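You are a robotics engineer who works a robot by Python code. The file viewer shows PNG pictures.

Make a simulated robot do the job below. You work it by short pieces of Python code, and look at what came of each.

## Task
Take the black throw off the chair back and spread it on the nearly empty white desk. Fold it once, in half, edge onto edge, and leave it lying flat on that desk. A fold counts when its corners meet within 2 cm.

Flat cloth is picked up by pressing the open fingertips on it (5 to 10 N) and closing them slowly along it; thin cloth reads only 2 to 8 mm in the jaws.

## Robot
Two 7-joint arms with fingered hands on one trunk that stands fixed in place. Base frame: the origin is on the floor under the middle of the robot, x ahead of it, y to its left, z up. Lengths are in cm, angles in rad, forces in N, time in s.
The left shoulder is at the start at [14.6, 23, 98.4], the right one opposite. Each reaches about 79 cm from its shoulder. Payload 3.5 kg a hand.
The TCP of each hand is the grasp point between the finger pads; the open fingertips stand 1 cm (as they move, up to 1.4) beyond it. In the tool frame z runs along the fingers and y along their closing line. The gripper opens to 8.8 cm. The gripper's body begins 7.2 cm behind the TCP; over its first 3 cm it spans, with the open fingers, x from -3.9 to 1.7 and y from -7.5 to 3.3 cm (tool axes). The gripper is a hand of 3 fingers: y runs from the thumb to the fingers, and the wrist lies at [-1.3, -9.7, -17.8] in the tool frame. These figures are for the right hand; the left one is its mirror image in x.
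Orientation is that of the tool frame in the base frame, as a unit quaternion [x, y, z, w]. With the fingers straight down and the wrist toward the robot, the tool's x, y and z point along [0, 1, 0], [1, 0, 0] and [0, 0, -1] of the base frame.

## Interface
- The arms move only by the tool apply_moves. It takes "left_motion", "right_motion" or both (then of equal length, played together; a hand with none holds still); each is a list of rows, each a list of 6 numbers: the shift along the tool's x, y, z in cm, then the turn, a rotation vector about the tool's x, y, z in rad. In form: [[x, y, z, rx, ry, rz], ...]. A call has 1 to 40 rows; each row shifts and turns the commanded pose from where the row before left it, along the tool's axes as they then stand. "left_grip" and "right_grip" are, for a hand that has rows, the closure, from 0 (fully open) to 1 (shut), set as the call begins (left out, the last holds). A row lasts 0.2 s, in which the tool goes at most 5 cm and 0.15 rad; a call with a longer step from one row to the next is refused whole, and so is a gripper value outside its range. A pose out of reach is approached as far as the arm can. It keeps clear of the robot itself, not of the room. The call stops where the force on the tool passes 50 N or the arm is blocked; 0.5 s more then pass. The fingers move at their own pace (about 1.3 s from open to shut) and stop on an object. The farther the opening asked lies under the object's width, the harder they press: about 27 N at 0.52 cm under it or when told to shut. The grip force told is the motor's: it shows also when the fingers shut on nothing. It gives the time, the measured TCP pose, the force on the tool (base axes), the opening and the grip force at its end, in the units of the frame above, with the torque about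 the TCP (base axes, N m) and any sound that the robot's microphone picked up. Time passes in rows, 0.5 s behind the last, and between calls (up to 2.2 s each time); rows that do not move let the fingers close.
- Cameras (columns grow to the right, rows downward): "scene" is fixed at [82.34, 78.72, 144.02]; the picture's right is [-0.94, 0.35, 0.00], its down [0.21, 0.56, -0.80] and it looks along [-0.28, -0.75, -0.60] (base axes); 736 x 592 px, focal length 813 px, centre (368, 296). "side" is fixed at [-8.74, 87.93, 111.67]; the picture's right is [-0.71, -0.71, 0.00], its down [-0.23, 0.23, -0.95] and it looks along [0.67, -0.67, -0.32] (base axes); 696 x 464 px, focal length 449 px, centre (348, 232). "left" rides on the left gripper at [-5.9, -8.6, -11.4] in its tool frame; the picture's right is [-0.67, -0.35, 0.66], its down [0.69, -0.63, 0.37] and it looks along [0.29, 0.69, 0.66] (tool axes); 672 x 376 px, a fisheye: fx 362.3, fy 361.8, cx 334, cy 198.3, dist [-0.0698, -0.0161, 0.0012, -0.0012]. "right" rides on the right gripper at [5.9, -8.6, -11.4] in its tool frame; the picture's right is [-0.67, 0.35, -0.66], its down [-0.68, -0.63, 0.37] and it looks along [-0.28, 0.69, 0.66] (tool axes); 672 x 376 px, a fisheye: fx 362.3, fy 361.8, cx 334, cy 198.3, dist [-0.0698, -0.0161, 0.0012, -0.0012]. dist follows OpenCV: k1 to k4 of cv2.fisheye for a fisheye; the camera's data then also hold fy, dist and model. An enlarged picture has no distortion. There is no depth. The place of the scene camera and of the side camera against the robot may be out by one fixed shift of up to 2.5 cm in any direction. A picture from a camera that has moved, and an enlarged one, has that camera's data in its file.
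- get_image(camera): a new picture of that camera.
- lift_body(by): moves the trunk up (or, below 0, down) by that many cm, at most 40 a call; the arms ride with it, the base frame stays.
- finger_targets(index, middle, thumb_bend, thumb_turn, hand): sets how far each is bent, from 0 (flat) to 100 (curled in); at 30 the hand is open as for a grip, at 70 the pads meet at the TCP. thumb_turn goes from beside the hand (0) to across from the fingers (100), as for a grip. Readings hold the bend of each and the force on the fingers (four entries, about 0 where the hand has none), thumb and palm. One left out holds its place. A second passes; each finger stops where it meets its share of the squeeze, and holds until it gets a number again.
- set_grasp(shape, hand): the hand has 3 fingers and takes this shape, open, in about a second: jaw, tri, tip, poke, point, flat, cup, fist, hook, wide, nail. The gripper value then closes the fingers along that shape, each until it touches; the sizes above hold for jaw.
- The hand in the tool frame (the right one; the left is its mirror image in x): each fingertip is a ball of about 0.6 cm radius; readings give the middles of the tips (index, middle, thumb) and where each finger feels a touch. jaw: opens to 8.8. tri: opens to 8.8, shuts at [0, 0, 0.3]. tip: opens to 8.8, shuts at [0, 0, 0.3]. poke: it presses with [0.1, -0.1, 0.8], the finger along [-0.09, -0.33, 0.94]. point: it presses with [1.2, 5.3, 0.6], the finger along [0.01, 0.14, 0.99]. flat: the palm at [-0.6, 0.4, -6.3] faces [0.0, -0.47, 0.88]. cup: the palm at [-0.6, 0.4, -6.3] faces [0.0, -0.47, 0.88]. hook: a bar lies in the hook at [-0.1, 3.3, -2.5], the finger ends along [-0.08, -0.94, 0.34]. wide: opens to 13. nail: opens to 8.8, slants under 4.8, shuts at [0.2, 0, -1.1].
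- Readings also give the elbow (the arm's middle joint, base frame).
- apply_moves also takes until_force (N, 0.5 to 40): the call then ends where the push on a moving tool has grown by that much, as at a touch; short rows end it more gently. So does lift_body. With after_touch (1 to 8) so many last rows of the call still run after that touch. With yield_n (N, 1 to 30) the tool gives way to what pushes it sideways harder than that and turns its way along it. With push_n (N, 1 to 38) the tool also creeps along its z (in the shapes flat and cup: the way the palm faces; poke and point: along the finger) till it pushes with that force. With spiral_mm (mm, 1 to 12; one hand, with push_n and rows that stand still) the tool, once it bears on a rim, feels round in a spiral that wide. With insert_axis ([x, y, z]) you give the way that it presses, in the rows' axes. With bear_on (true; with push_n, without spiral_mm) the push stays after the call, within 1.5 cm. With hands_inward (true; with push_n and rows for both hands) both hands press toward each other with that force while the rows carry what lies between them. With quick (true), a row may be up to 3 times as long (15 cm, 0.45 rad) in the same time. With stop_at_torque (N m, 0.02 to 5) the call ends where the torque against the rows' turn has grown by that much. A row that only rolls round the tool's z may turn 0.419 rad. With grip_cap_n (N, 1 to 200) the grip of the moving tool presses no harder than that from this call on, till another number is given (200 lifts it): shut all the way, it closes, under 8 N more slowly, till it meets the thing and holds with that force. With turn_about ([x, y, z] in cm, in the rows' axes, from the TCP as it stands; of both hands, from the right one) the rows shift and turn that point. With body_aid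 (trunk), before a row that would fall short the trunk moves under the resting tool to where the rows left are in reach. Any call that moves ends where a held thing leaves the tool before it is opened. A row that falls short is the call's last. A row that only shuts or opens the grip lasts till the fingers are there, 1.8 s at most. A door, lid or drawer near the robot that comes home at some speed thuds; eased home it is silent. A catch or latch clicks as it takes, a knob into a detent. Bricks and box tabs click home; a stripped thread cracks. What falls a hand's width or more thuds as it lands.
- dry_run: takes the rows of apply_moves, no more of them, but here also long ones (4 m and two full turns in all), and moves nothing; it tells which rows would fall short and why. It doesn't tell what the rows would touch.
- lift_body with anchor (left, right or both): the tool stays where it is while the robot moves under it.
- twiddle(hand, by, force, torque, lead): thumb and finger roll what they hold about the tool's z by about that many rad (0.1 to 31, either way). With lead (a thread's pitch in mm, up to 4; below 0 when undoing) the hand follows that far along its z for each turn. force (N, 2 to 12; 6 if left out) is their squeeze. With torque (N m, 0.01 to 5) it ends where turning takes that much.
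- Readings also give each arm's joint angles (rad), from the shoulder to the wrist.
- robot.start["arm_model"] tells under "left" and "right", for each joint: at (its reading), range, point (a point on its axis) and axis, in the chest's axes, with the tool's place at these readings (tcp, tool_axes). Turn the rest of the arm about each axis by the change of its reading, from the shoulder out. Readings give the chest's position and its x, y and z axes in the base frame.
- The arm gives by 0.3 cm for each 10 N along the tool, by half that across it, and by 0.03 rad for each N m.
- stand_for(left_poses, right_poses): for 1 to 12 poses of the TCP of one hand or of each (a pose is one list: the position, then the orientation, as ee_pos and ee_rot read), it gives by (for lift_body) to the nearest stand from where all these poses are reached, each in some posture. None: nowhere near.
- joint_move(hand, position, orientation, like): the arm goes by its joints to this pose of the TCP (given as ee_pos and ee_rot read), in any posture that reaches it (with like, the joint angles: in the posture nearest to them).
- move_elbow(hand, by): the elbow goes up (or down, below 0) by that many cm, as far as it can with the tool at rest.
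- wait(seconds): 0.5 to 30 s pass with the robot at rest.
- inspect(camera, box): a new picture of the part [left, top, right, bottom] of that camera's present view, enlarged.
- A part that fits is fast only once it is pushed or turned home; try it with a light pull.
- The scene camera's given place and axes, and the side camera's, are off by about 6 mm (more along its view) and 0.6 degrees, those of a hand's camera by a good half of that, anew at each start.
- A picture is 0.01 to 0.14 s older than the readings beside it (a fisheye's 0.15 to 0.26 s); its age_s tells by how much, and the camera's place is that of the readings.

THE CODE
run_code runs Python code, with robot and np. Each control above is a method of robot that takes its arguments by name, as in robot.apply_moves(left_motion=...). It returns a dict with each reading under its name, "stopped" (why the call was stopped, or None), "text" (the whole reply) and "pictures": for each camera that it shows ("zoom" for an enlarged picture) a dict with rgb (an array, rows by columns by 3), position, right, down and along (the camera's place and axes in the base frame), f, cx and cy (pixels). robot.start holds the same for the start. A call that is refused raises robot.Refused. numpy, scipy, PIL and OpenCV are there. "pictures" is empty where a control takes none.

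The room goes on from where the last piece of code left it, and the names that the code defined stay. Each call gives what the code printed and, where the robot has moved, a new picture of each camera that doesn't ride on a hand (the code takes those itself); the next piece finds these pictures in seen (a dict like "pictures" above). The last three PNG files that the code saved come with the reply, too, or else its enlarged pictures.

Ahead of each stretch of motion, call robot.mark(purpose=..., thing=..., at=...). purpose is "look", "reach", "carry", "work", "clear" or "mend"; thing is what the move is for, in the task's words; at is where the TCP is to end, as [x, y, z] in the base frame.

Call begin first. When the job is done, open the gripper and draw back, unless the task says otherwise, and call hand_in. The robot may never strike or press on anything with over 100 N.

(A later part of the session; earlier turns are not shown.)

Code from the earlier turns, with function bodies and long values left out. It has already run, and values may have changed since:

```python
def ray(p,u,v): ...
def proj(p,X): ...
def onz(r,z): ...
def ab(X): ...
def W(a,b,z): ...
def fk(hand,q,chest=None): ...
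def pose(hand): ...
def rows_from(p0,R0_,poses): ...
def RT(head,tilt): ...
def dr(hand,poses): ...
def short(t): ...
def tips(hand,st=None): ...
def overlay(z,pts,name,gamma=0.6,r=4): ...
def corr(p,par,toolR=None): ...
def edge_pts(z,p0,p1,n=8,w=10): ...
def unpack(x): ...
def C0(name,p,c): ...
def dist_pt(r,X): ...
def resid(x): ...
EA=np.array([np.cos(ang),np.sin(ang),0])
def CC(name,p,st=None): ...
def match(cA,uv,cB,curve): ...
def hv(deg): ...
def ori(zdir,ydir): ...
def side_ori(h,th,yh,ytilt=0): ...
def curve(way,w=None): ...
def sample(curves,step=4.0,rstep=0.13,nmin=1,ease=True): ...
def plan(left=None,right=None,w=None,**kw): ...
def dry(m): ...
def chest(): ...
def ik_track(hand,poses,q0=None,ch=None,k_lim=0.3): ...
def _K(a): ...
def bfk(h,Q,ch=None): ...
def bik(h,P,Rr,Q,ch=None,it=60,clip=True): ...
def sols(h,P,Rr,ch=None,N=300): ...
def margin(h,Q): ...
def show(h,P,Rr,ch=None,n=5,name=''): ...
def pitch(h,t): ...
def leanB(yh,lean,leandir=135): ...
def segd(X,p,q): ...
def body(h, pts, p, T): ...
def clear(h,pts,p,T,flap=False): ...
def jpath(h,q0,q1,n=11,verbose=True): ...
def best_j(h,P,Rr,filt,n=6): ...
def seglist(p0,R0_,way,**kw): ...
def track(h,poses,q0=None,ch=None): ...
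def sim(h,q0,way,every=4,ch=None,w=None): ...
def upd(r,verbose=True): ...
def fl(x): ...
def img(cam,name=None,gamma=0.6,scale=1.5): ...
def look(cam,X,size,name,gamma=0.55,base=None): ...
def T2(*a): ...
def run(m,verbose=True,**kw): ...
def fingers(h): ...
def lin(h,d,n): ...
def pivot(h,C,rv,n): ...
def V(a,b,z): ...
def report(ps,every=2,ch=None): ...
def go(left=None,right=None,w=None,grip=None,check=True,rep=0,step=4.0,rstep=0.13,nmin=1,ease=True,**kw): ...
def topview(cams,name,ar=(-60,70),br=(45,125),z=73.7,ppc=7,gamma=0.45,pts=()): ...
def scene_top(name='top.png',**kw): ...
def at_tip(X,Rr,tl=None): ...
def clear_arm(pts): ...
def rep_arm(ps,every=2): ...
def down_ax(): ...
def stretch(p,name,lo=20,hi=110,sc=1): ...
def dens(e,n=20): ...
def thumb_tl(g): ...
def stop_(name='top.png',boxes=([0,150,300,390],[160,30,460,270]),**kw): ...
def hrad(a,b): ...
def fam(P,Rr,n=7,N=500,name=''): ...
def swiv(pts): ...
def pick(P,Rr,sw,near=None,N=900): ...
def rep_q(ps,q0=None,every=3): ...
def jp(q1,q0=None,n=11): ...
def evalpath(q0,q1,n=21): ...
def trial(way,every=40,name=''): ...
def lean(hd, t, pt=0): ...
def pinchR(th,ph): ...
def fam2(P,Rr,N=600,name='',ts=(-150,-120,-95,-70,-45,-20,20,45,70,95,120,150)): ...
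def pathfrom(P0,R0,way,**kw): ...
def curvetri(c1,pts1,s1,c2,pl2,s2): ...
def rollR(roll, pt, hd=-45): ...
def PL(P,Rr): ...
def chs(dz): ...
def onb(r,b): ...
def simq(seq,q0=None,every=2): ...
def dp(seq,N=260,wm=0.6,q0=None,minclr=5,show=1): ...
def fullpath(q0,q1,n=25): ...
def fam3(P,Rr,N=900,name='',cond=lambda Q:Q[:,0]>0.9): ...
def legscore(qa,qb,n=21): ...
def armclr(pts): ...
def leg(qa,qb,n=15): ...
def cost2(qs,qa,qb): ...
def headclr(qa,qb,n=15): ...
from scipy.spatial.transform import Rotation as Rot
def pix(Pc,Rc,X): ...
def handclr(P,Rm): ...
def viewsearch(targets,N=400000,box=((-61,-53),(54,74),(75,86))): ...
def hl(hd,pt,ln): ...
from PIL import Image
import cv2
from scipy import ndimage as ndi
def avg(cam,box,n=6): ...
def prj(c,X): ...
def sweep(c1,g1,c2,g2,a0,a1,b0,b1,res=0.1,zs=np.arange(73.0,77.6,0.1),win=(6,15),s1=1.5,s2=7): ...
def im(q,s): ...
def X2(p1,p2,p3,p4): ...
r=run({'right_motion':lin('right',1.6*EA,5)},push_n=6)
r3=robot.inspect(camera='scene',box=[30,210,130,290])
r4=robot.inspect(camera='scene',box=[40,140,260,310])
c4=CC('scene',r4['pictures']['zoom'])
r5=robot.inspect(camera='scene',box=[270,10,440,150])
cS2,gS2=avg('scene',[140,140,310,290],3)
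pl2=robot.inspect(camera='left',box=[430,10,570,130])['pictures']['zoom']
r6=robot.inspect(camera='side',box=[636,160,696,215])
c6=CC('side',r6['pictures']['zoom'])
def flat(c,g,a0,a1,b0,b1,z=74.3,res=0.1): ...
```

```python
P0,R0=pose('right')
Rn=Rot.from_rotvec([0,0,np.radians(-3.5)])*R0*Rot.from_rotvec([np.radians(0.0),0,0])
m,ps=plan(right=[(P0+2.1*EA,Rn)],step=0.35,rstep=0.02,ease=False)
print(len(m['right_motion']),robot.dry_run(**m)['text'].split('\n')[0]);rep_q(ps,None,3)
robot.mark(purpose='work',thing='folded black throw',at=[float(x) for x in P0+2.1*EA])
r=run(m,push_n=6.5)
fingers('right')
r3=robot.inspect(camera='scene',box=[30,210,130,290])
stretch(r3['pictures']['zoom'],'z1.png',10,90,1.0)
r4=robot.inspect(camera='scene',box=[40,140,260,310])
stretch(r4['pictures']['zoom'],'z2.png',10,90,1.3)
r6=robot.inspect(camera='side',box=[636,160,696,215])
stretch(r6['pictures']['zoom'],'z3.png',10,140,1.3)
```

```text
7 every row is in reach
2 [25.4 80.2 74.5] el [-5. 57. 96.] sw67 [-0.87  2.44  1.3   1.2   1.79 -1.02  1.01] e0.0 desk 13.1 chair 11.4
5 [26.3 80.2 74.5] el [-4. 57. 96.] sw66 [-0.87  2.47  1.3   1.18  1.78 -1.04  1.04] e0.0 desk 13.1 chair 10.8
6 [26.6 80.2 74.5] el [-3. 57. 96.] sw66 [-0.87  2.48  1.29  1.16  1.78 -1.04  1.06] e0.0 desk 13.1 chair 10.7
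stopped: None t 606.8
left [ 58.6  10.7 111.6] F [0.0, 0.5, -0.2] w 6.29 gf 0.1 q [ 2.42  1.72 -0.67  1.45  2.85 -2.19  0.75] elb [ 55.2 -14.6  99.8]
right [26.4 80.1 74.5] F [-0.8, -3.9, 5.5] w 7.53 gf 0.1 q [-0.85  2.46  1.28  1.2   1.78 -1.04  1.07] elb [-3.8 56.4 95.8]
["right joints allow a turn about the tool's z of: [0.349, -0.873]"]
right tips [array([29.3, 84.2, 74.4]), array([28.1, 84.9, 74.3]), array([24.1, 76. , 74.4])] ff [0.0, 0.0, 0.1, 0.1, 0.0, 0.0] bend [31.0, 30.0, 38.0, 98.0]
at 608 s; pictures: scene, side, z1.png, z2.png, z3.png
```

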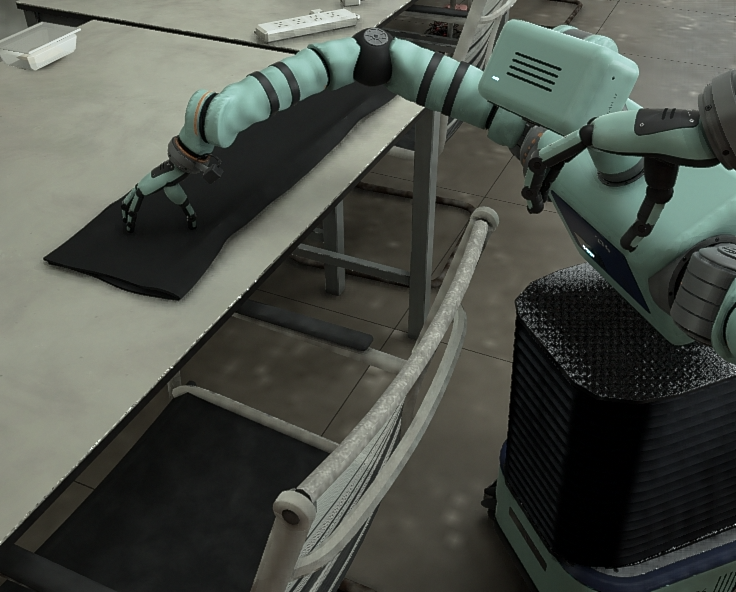

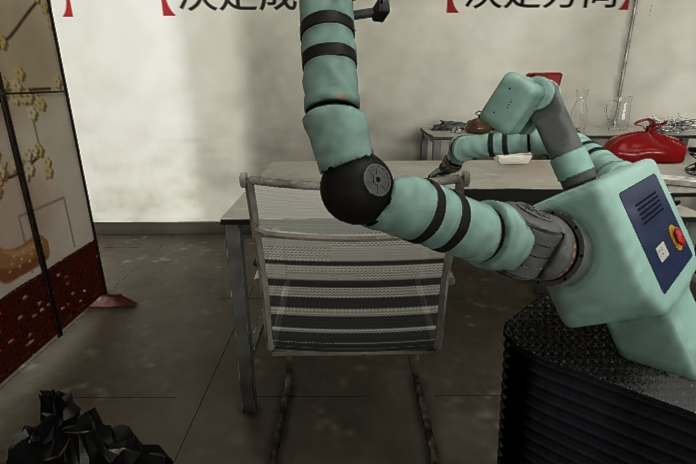

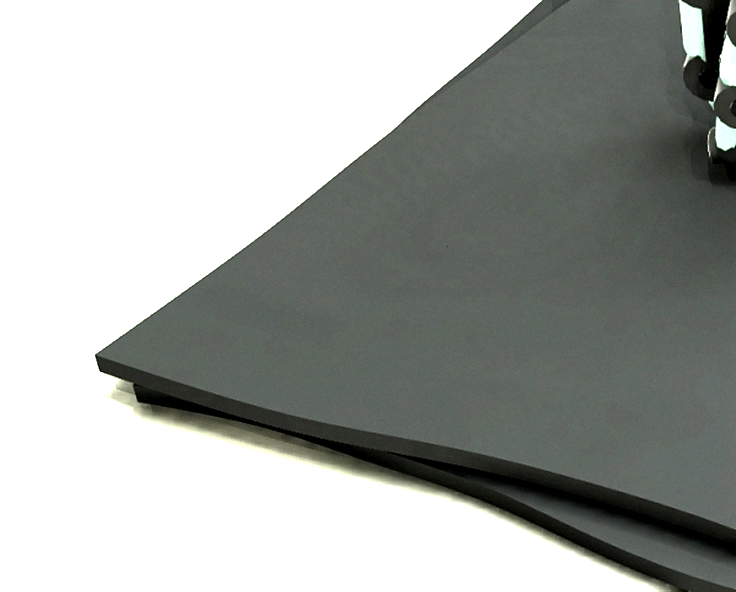

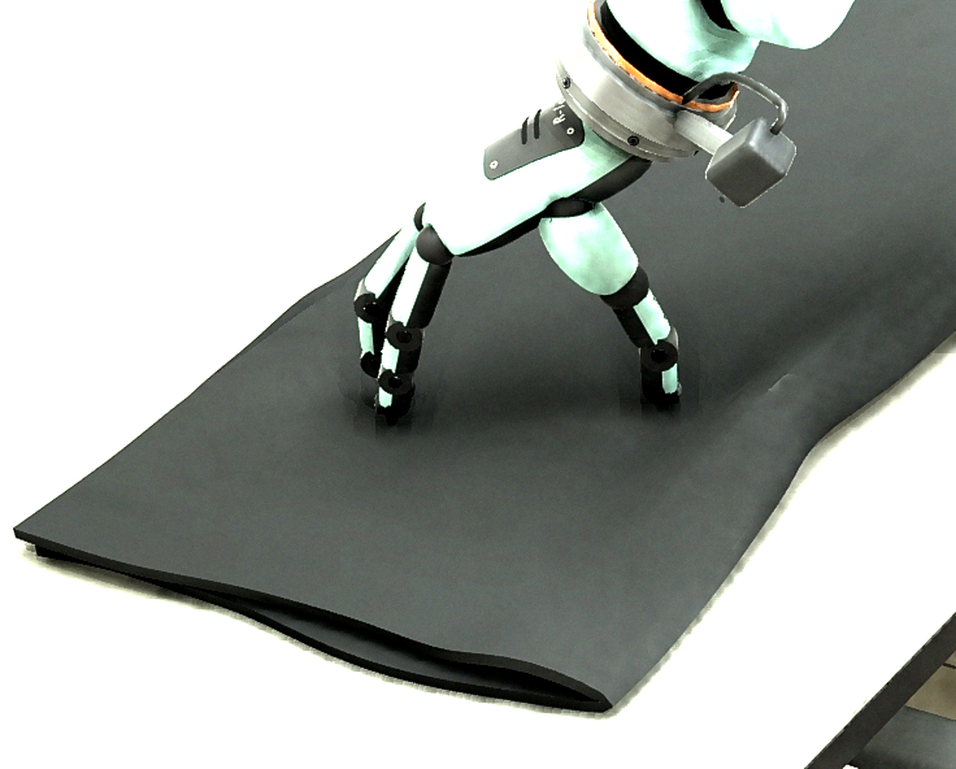

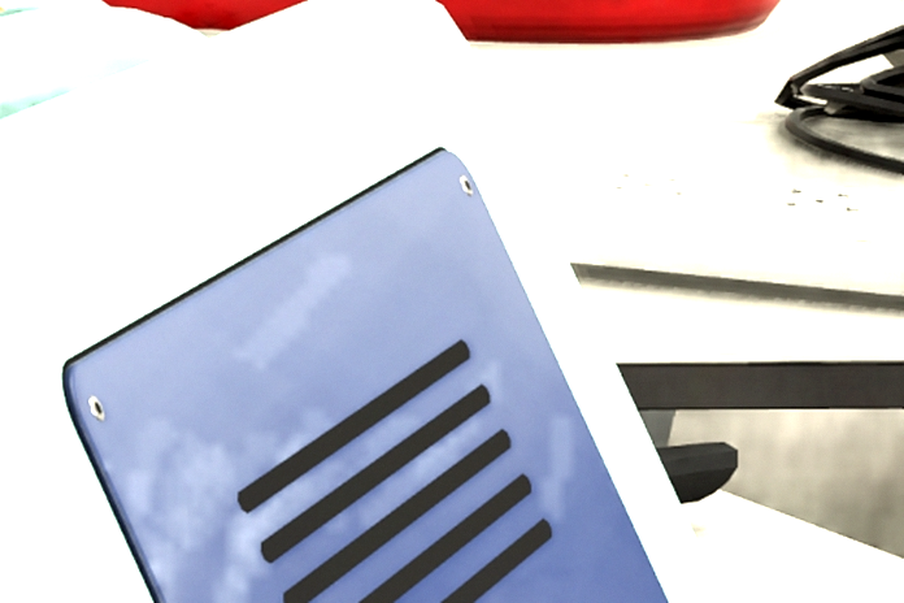

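```python
P0,R0=pose('right')
cand=[(P0+np.array([0,0,3.0])-0.2*EA,R0),(W(16,76,85),hl(-22,3,0)),(W(-8,66,89.5),hl(-46,7,0)),(W(-28,56,90),hl(-66,10,0))]
m,ps=plan(right=cand,step=4,rstep=0.12)
print([ab(P) for P,_ in ps['right'][:5]])
t=robot.dry_run(**m)['text'].split('\n')[0];print(t,len(m['right_motion']));rep_q(ps,None,4)
```

```text
[array([26.3, 80.1, 76.8]), array([25.8, 80. , 78.8]), array([24.1, 79.3, 80.7]), array([21.4, 78.2, 82.6]), array([18.2, 76.9, 84.2])]
every row is in reach 20
3 [21.4 78.2 82.6] el [-9. 56. 98.] sw74 [-0.66  2.28  1.3   1.39  1.82 -1.29  1.19] e0.0 desk 19.2 chair 18.1
7 [ 8.6 73.  87.1] el [-21.  53.  96.] sw91 [-0.45  1.87  1.37  1.83  1.85 -1.73  1.52] e0.0 desk 17.8 chair 28.2
11 [-5.8 67.  89.4] el [-30.  47.  90.] sw112 [-0.44  1.47  1.65  2.14  2.08 -2.25  1.8 ] e0.0 desk 15.5 chair 38.8
15 [-18.5  60.9  89.9] el [-35.  38.  86.] sw125 [-0.55  1.11  1.93  2.26  2.26 -2.46  1.84] e0.0 desk 20.2 chair 40.1
19 [-28.  56.  90.] el [-36.  31.  83.] sw137 [-0.55  0.87  2.08  2.25  2.31 -2.57  1.74] e0.0 desk 24.5 chair 40.5
at 611 s; pictures: scene, side
```

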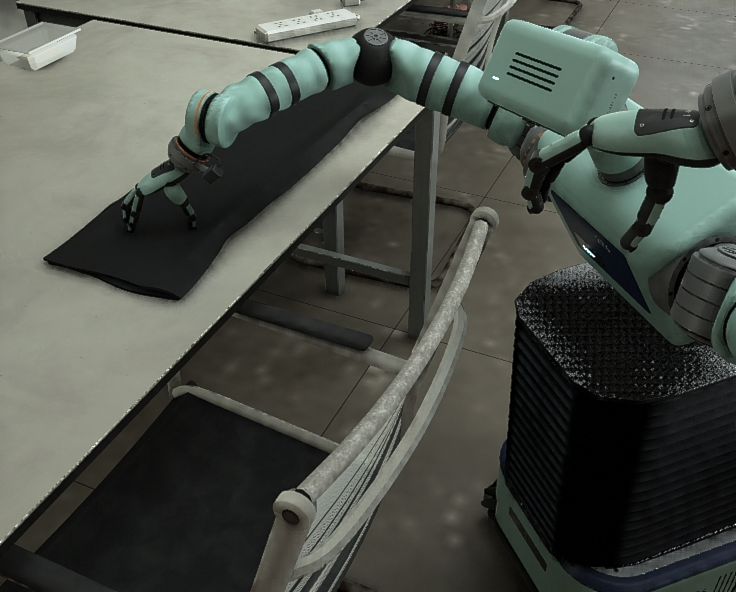

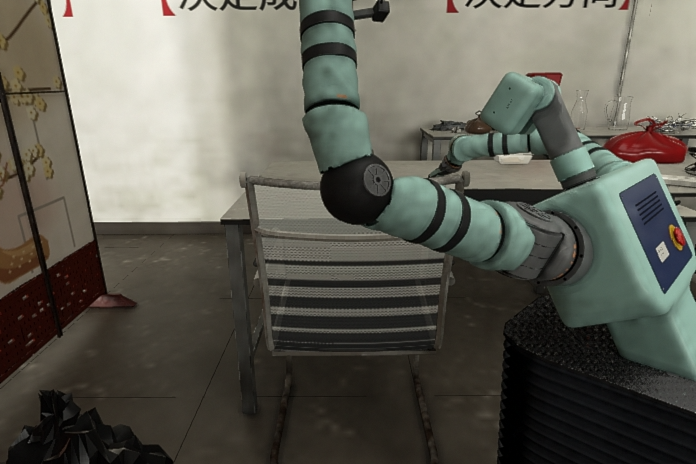

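```python
cand=[(P0+np.array([0,0,3.0])-0.2*EA,R0),(W(16,76.5,85),hl(-20,2,0)),(W(-10,68,89.5),hl(-40,5,0)),(W(-36,57,90),hl(-58,10,0))]
robot.mark(purpose='clear',thing='folded black throw',at=[float(x) for x in cand[-1][0]])
r=go(right=cand,step=4,rstep=0.12,grip=0.0)
p=robot.get_image(camera='right')['pictures']['right']
stretch(p,'z1.png',10,110,1.6)
r4=robot.inspect(camera='scene',box=[30,140,260,320])
stretch(r4['pictures']['zoom'],'z2.png',10,90,1.3)
r=robot.inspect(camera='scene',box=[270,10,440,150])
stretch(r['pictures']['zoom'],'z3.png',15,90,1.3)
```

```text
stopped: None t 616.7
left [ 58.7  11.  111.6] F [-0.6, 0.2, -0.6] w 6.29 gf 0.0 q [ 2.42  1.72 -0.67  1.44  2.85 -2.19  0.75] elb [ 55.1 -14.3  99.5]
right [-36.   57.1  89.6] F [0.5, -0.2, -1.1] w 8.7 gf 0.2 q [-0.5   0.82  2.11  1.94  2.14 -2.35  1.13] elb [-35.7  30.1  80.6]
["right joints allow a turn about the tool's z of: [1.396, -1.047]"]
at 617 s; pictures: scene, side, z1.png, z2.png, z3.png
```

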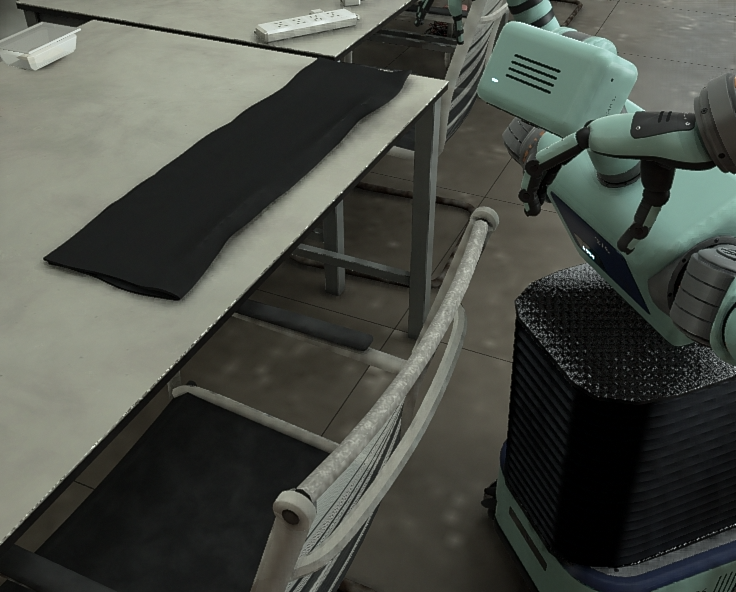

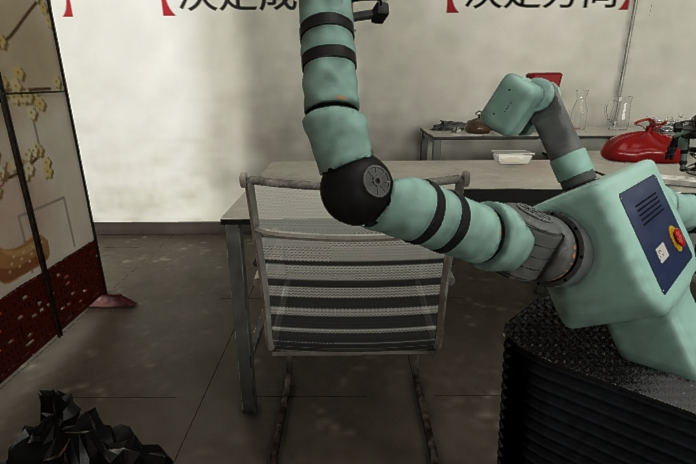

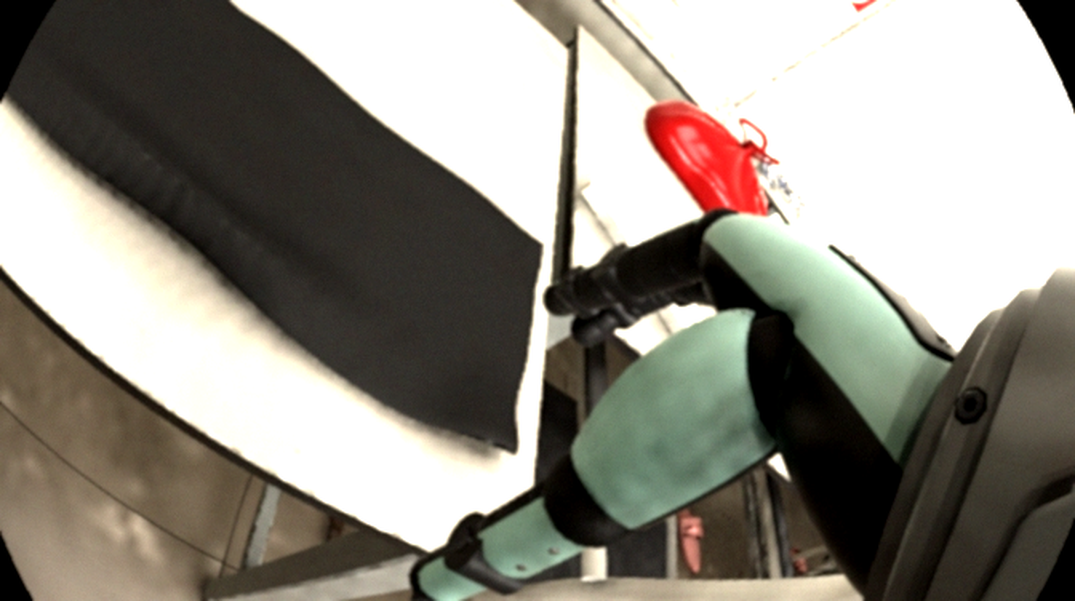

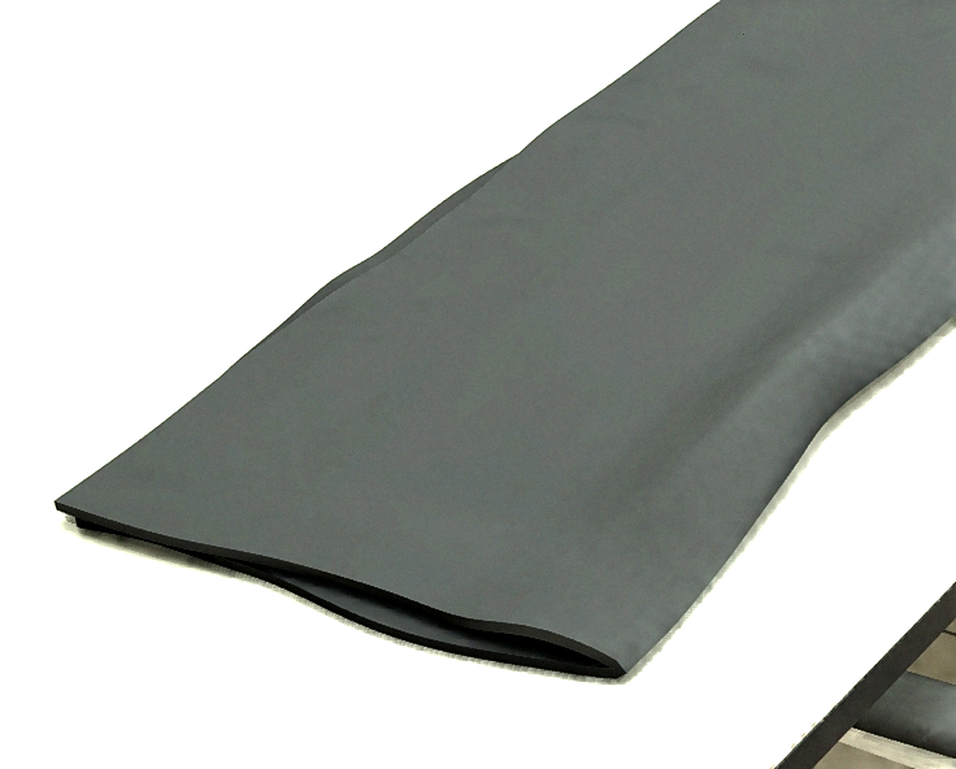

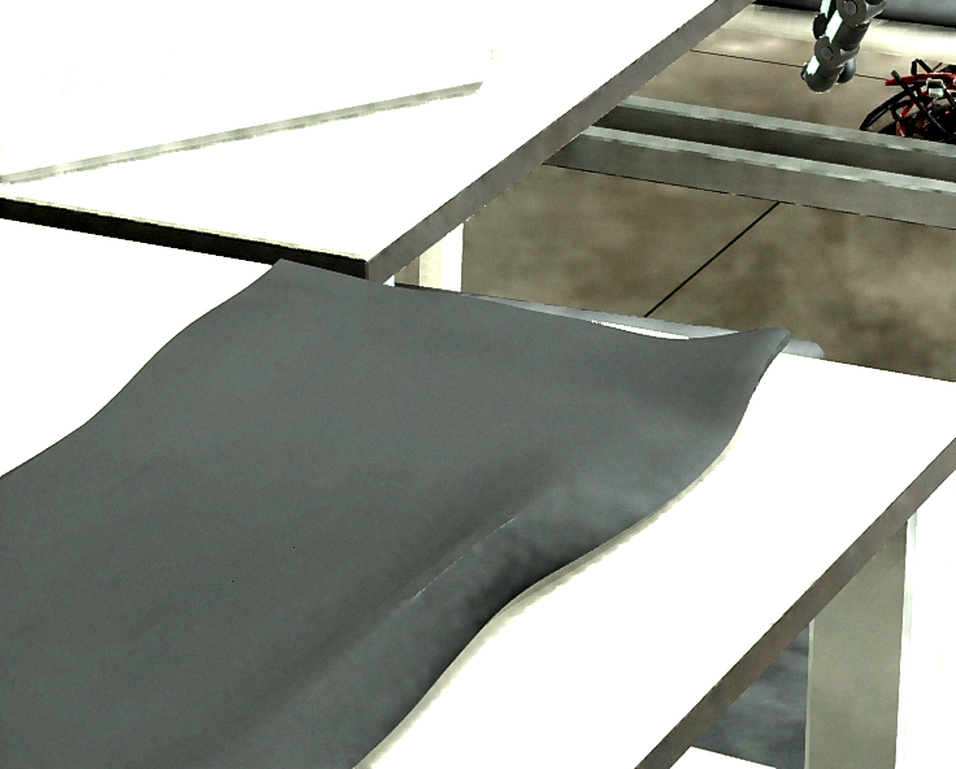

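```python
cs=CC('scene',r['pictures']['zoom']); ch=CC('right',p)
print('C',T2(ray(cs,280/1.3,260/1.3),ray(ch,543/1.6,244/1.6)),'tip',T2(ray(cs,785/1.3,331/1.3),ray(ch,517/1.6,451/1.6)))
a4=robot.inspect(camera='right',box=[300,120,370,190])['pictures']['zoom']
stretch(a4,'z1.png',5,200,1.2)
a5=robot.inspect(camera='scene',box=[25,235,85,285])['pictures']['zoom']
stretch(a5,'z2.png',5,90,1.0)
a6=robot.inspect(camera='right',box=[220,120,380,300])['pictures']['zoom']
stretch(a6,'z3.png',5,200,1.3)
```

```text
C (array([-49.1,  90.9,  74.7]), [0.25, 0.25]) tip (array([-47.3,  67.2,  76.3]), [0.12, 0.12])
at 617 s; pictures: z1.png, z2.png, z3.png
```

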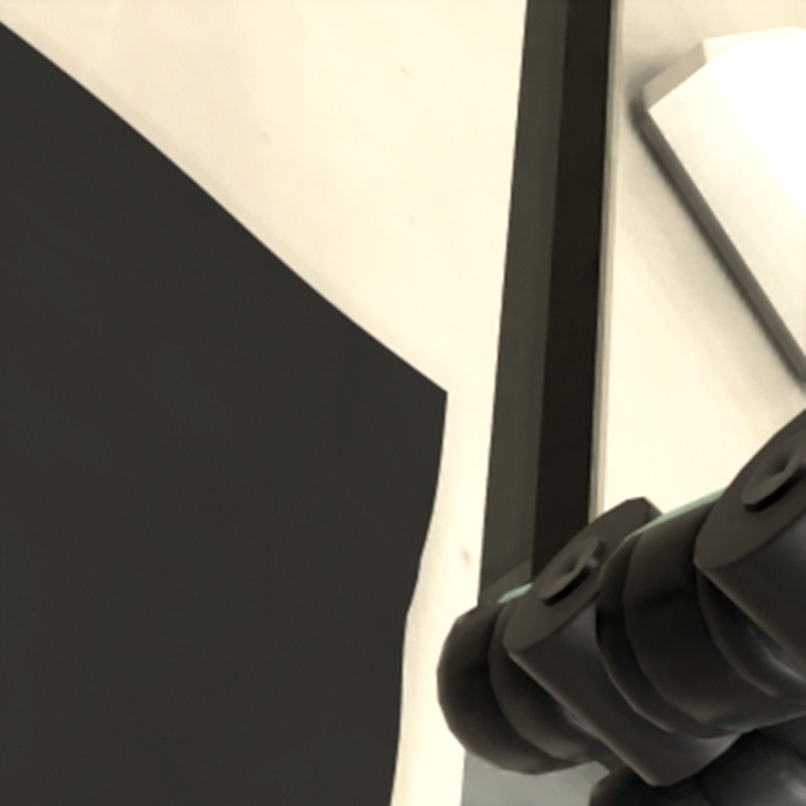

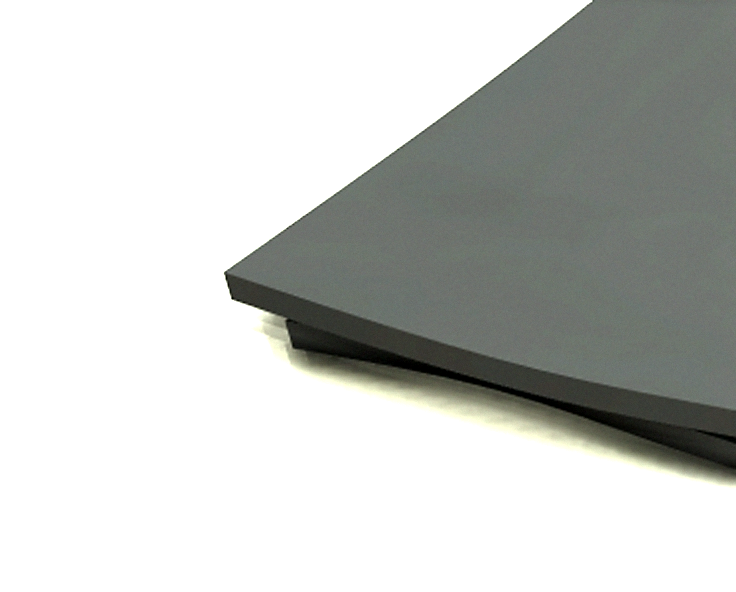

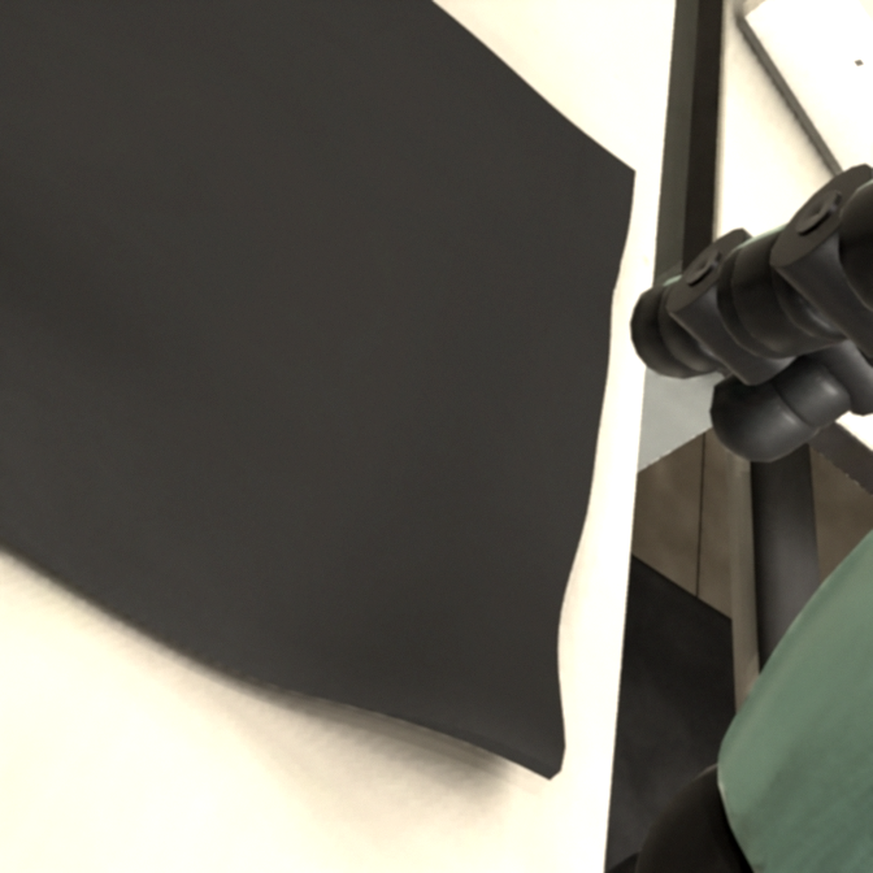

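Request:
hand_in()

```text
Handed in.
```

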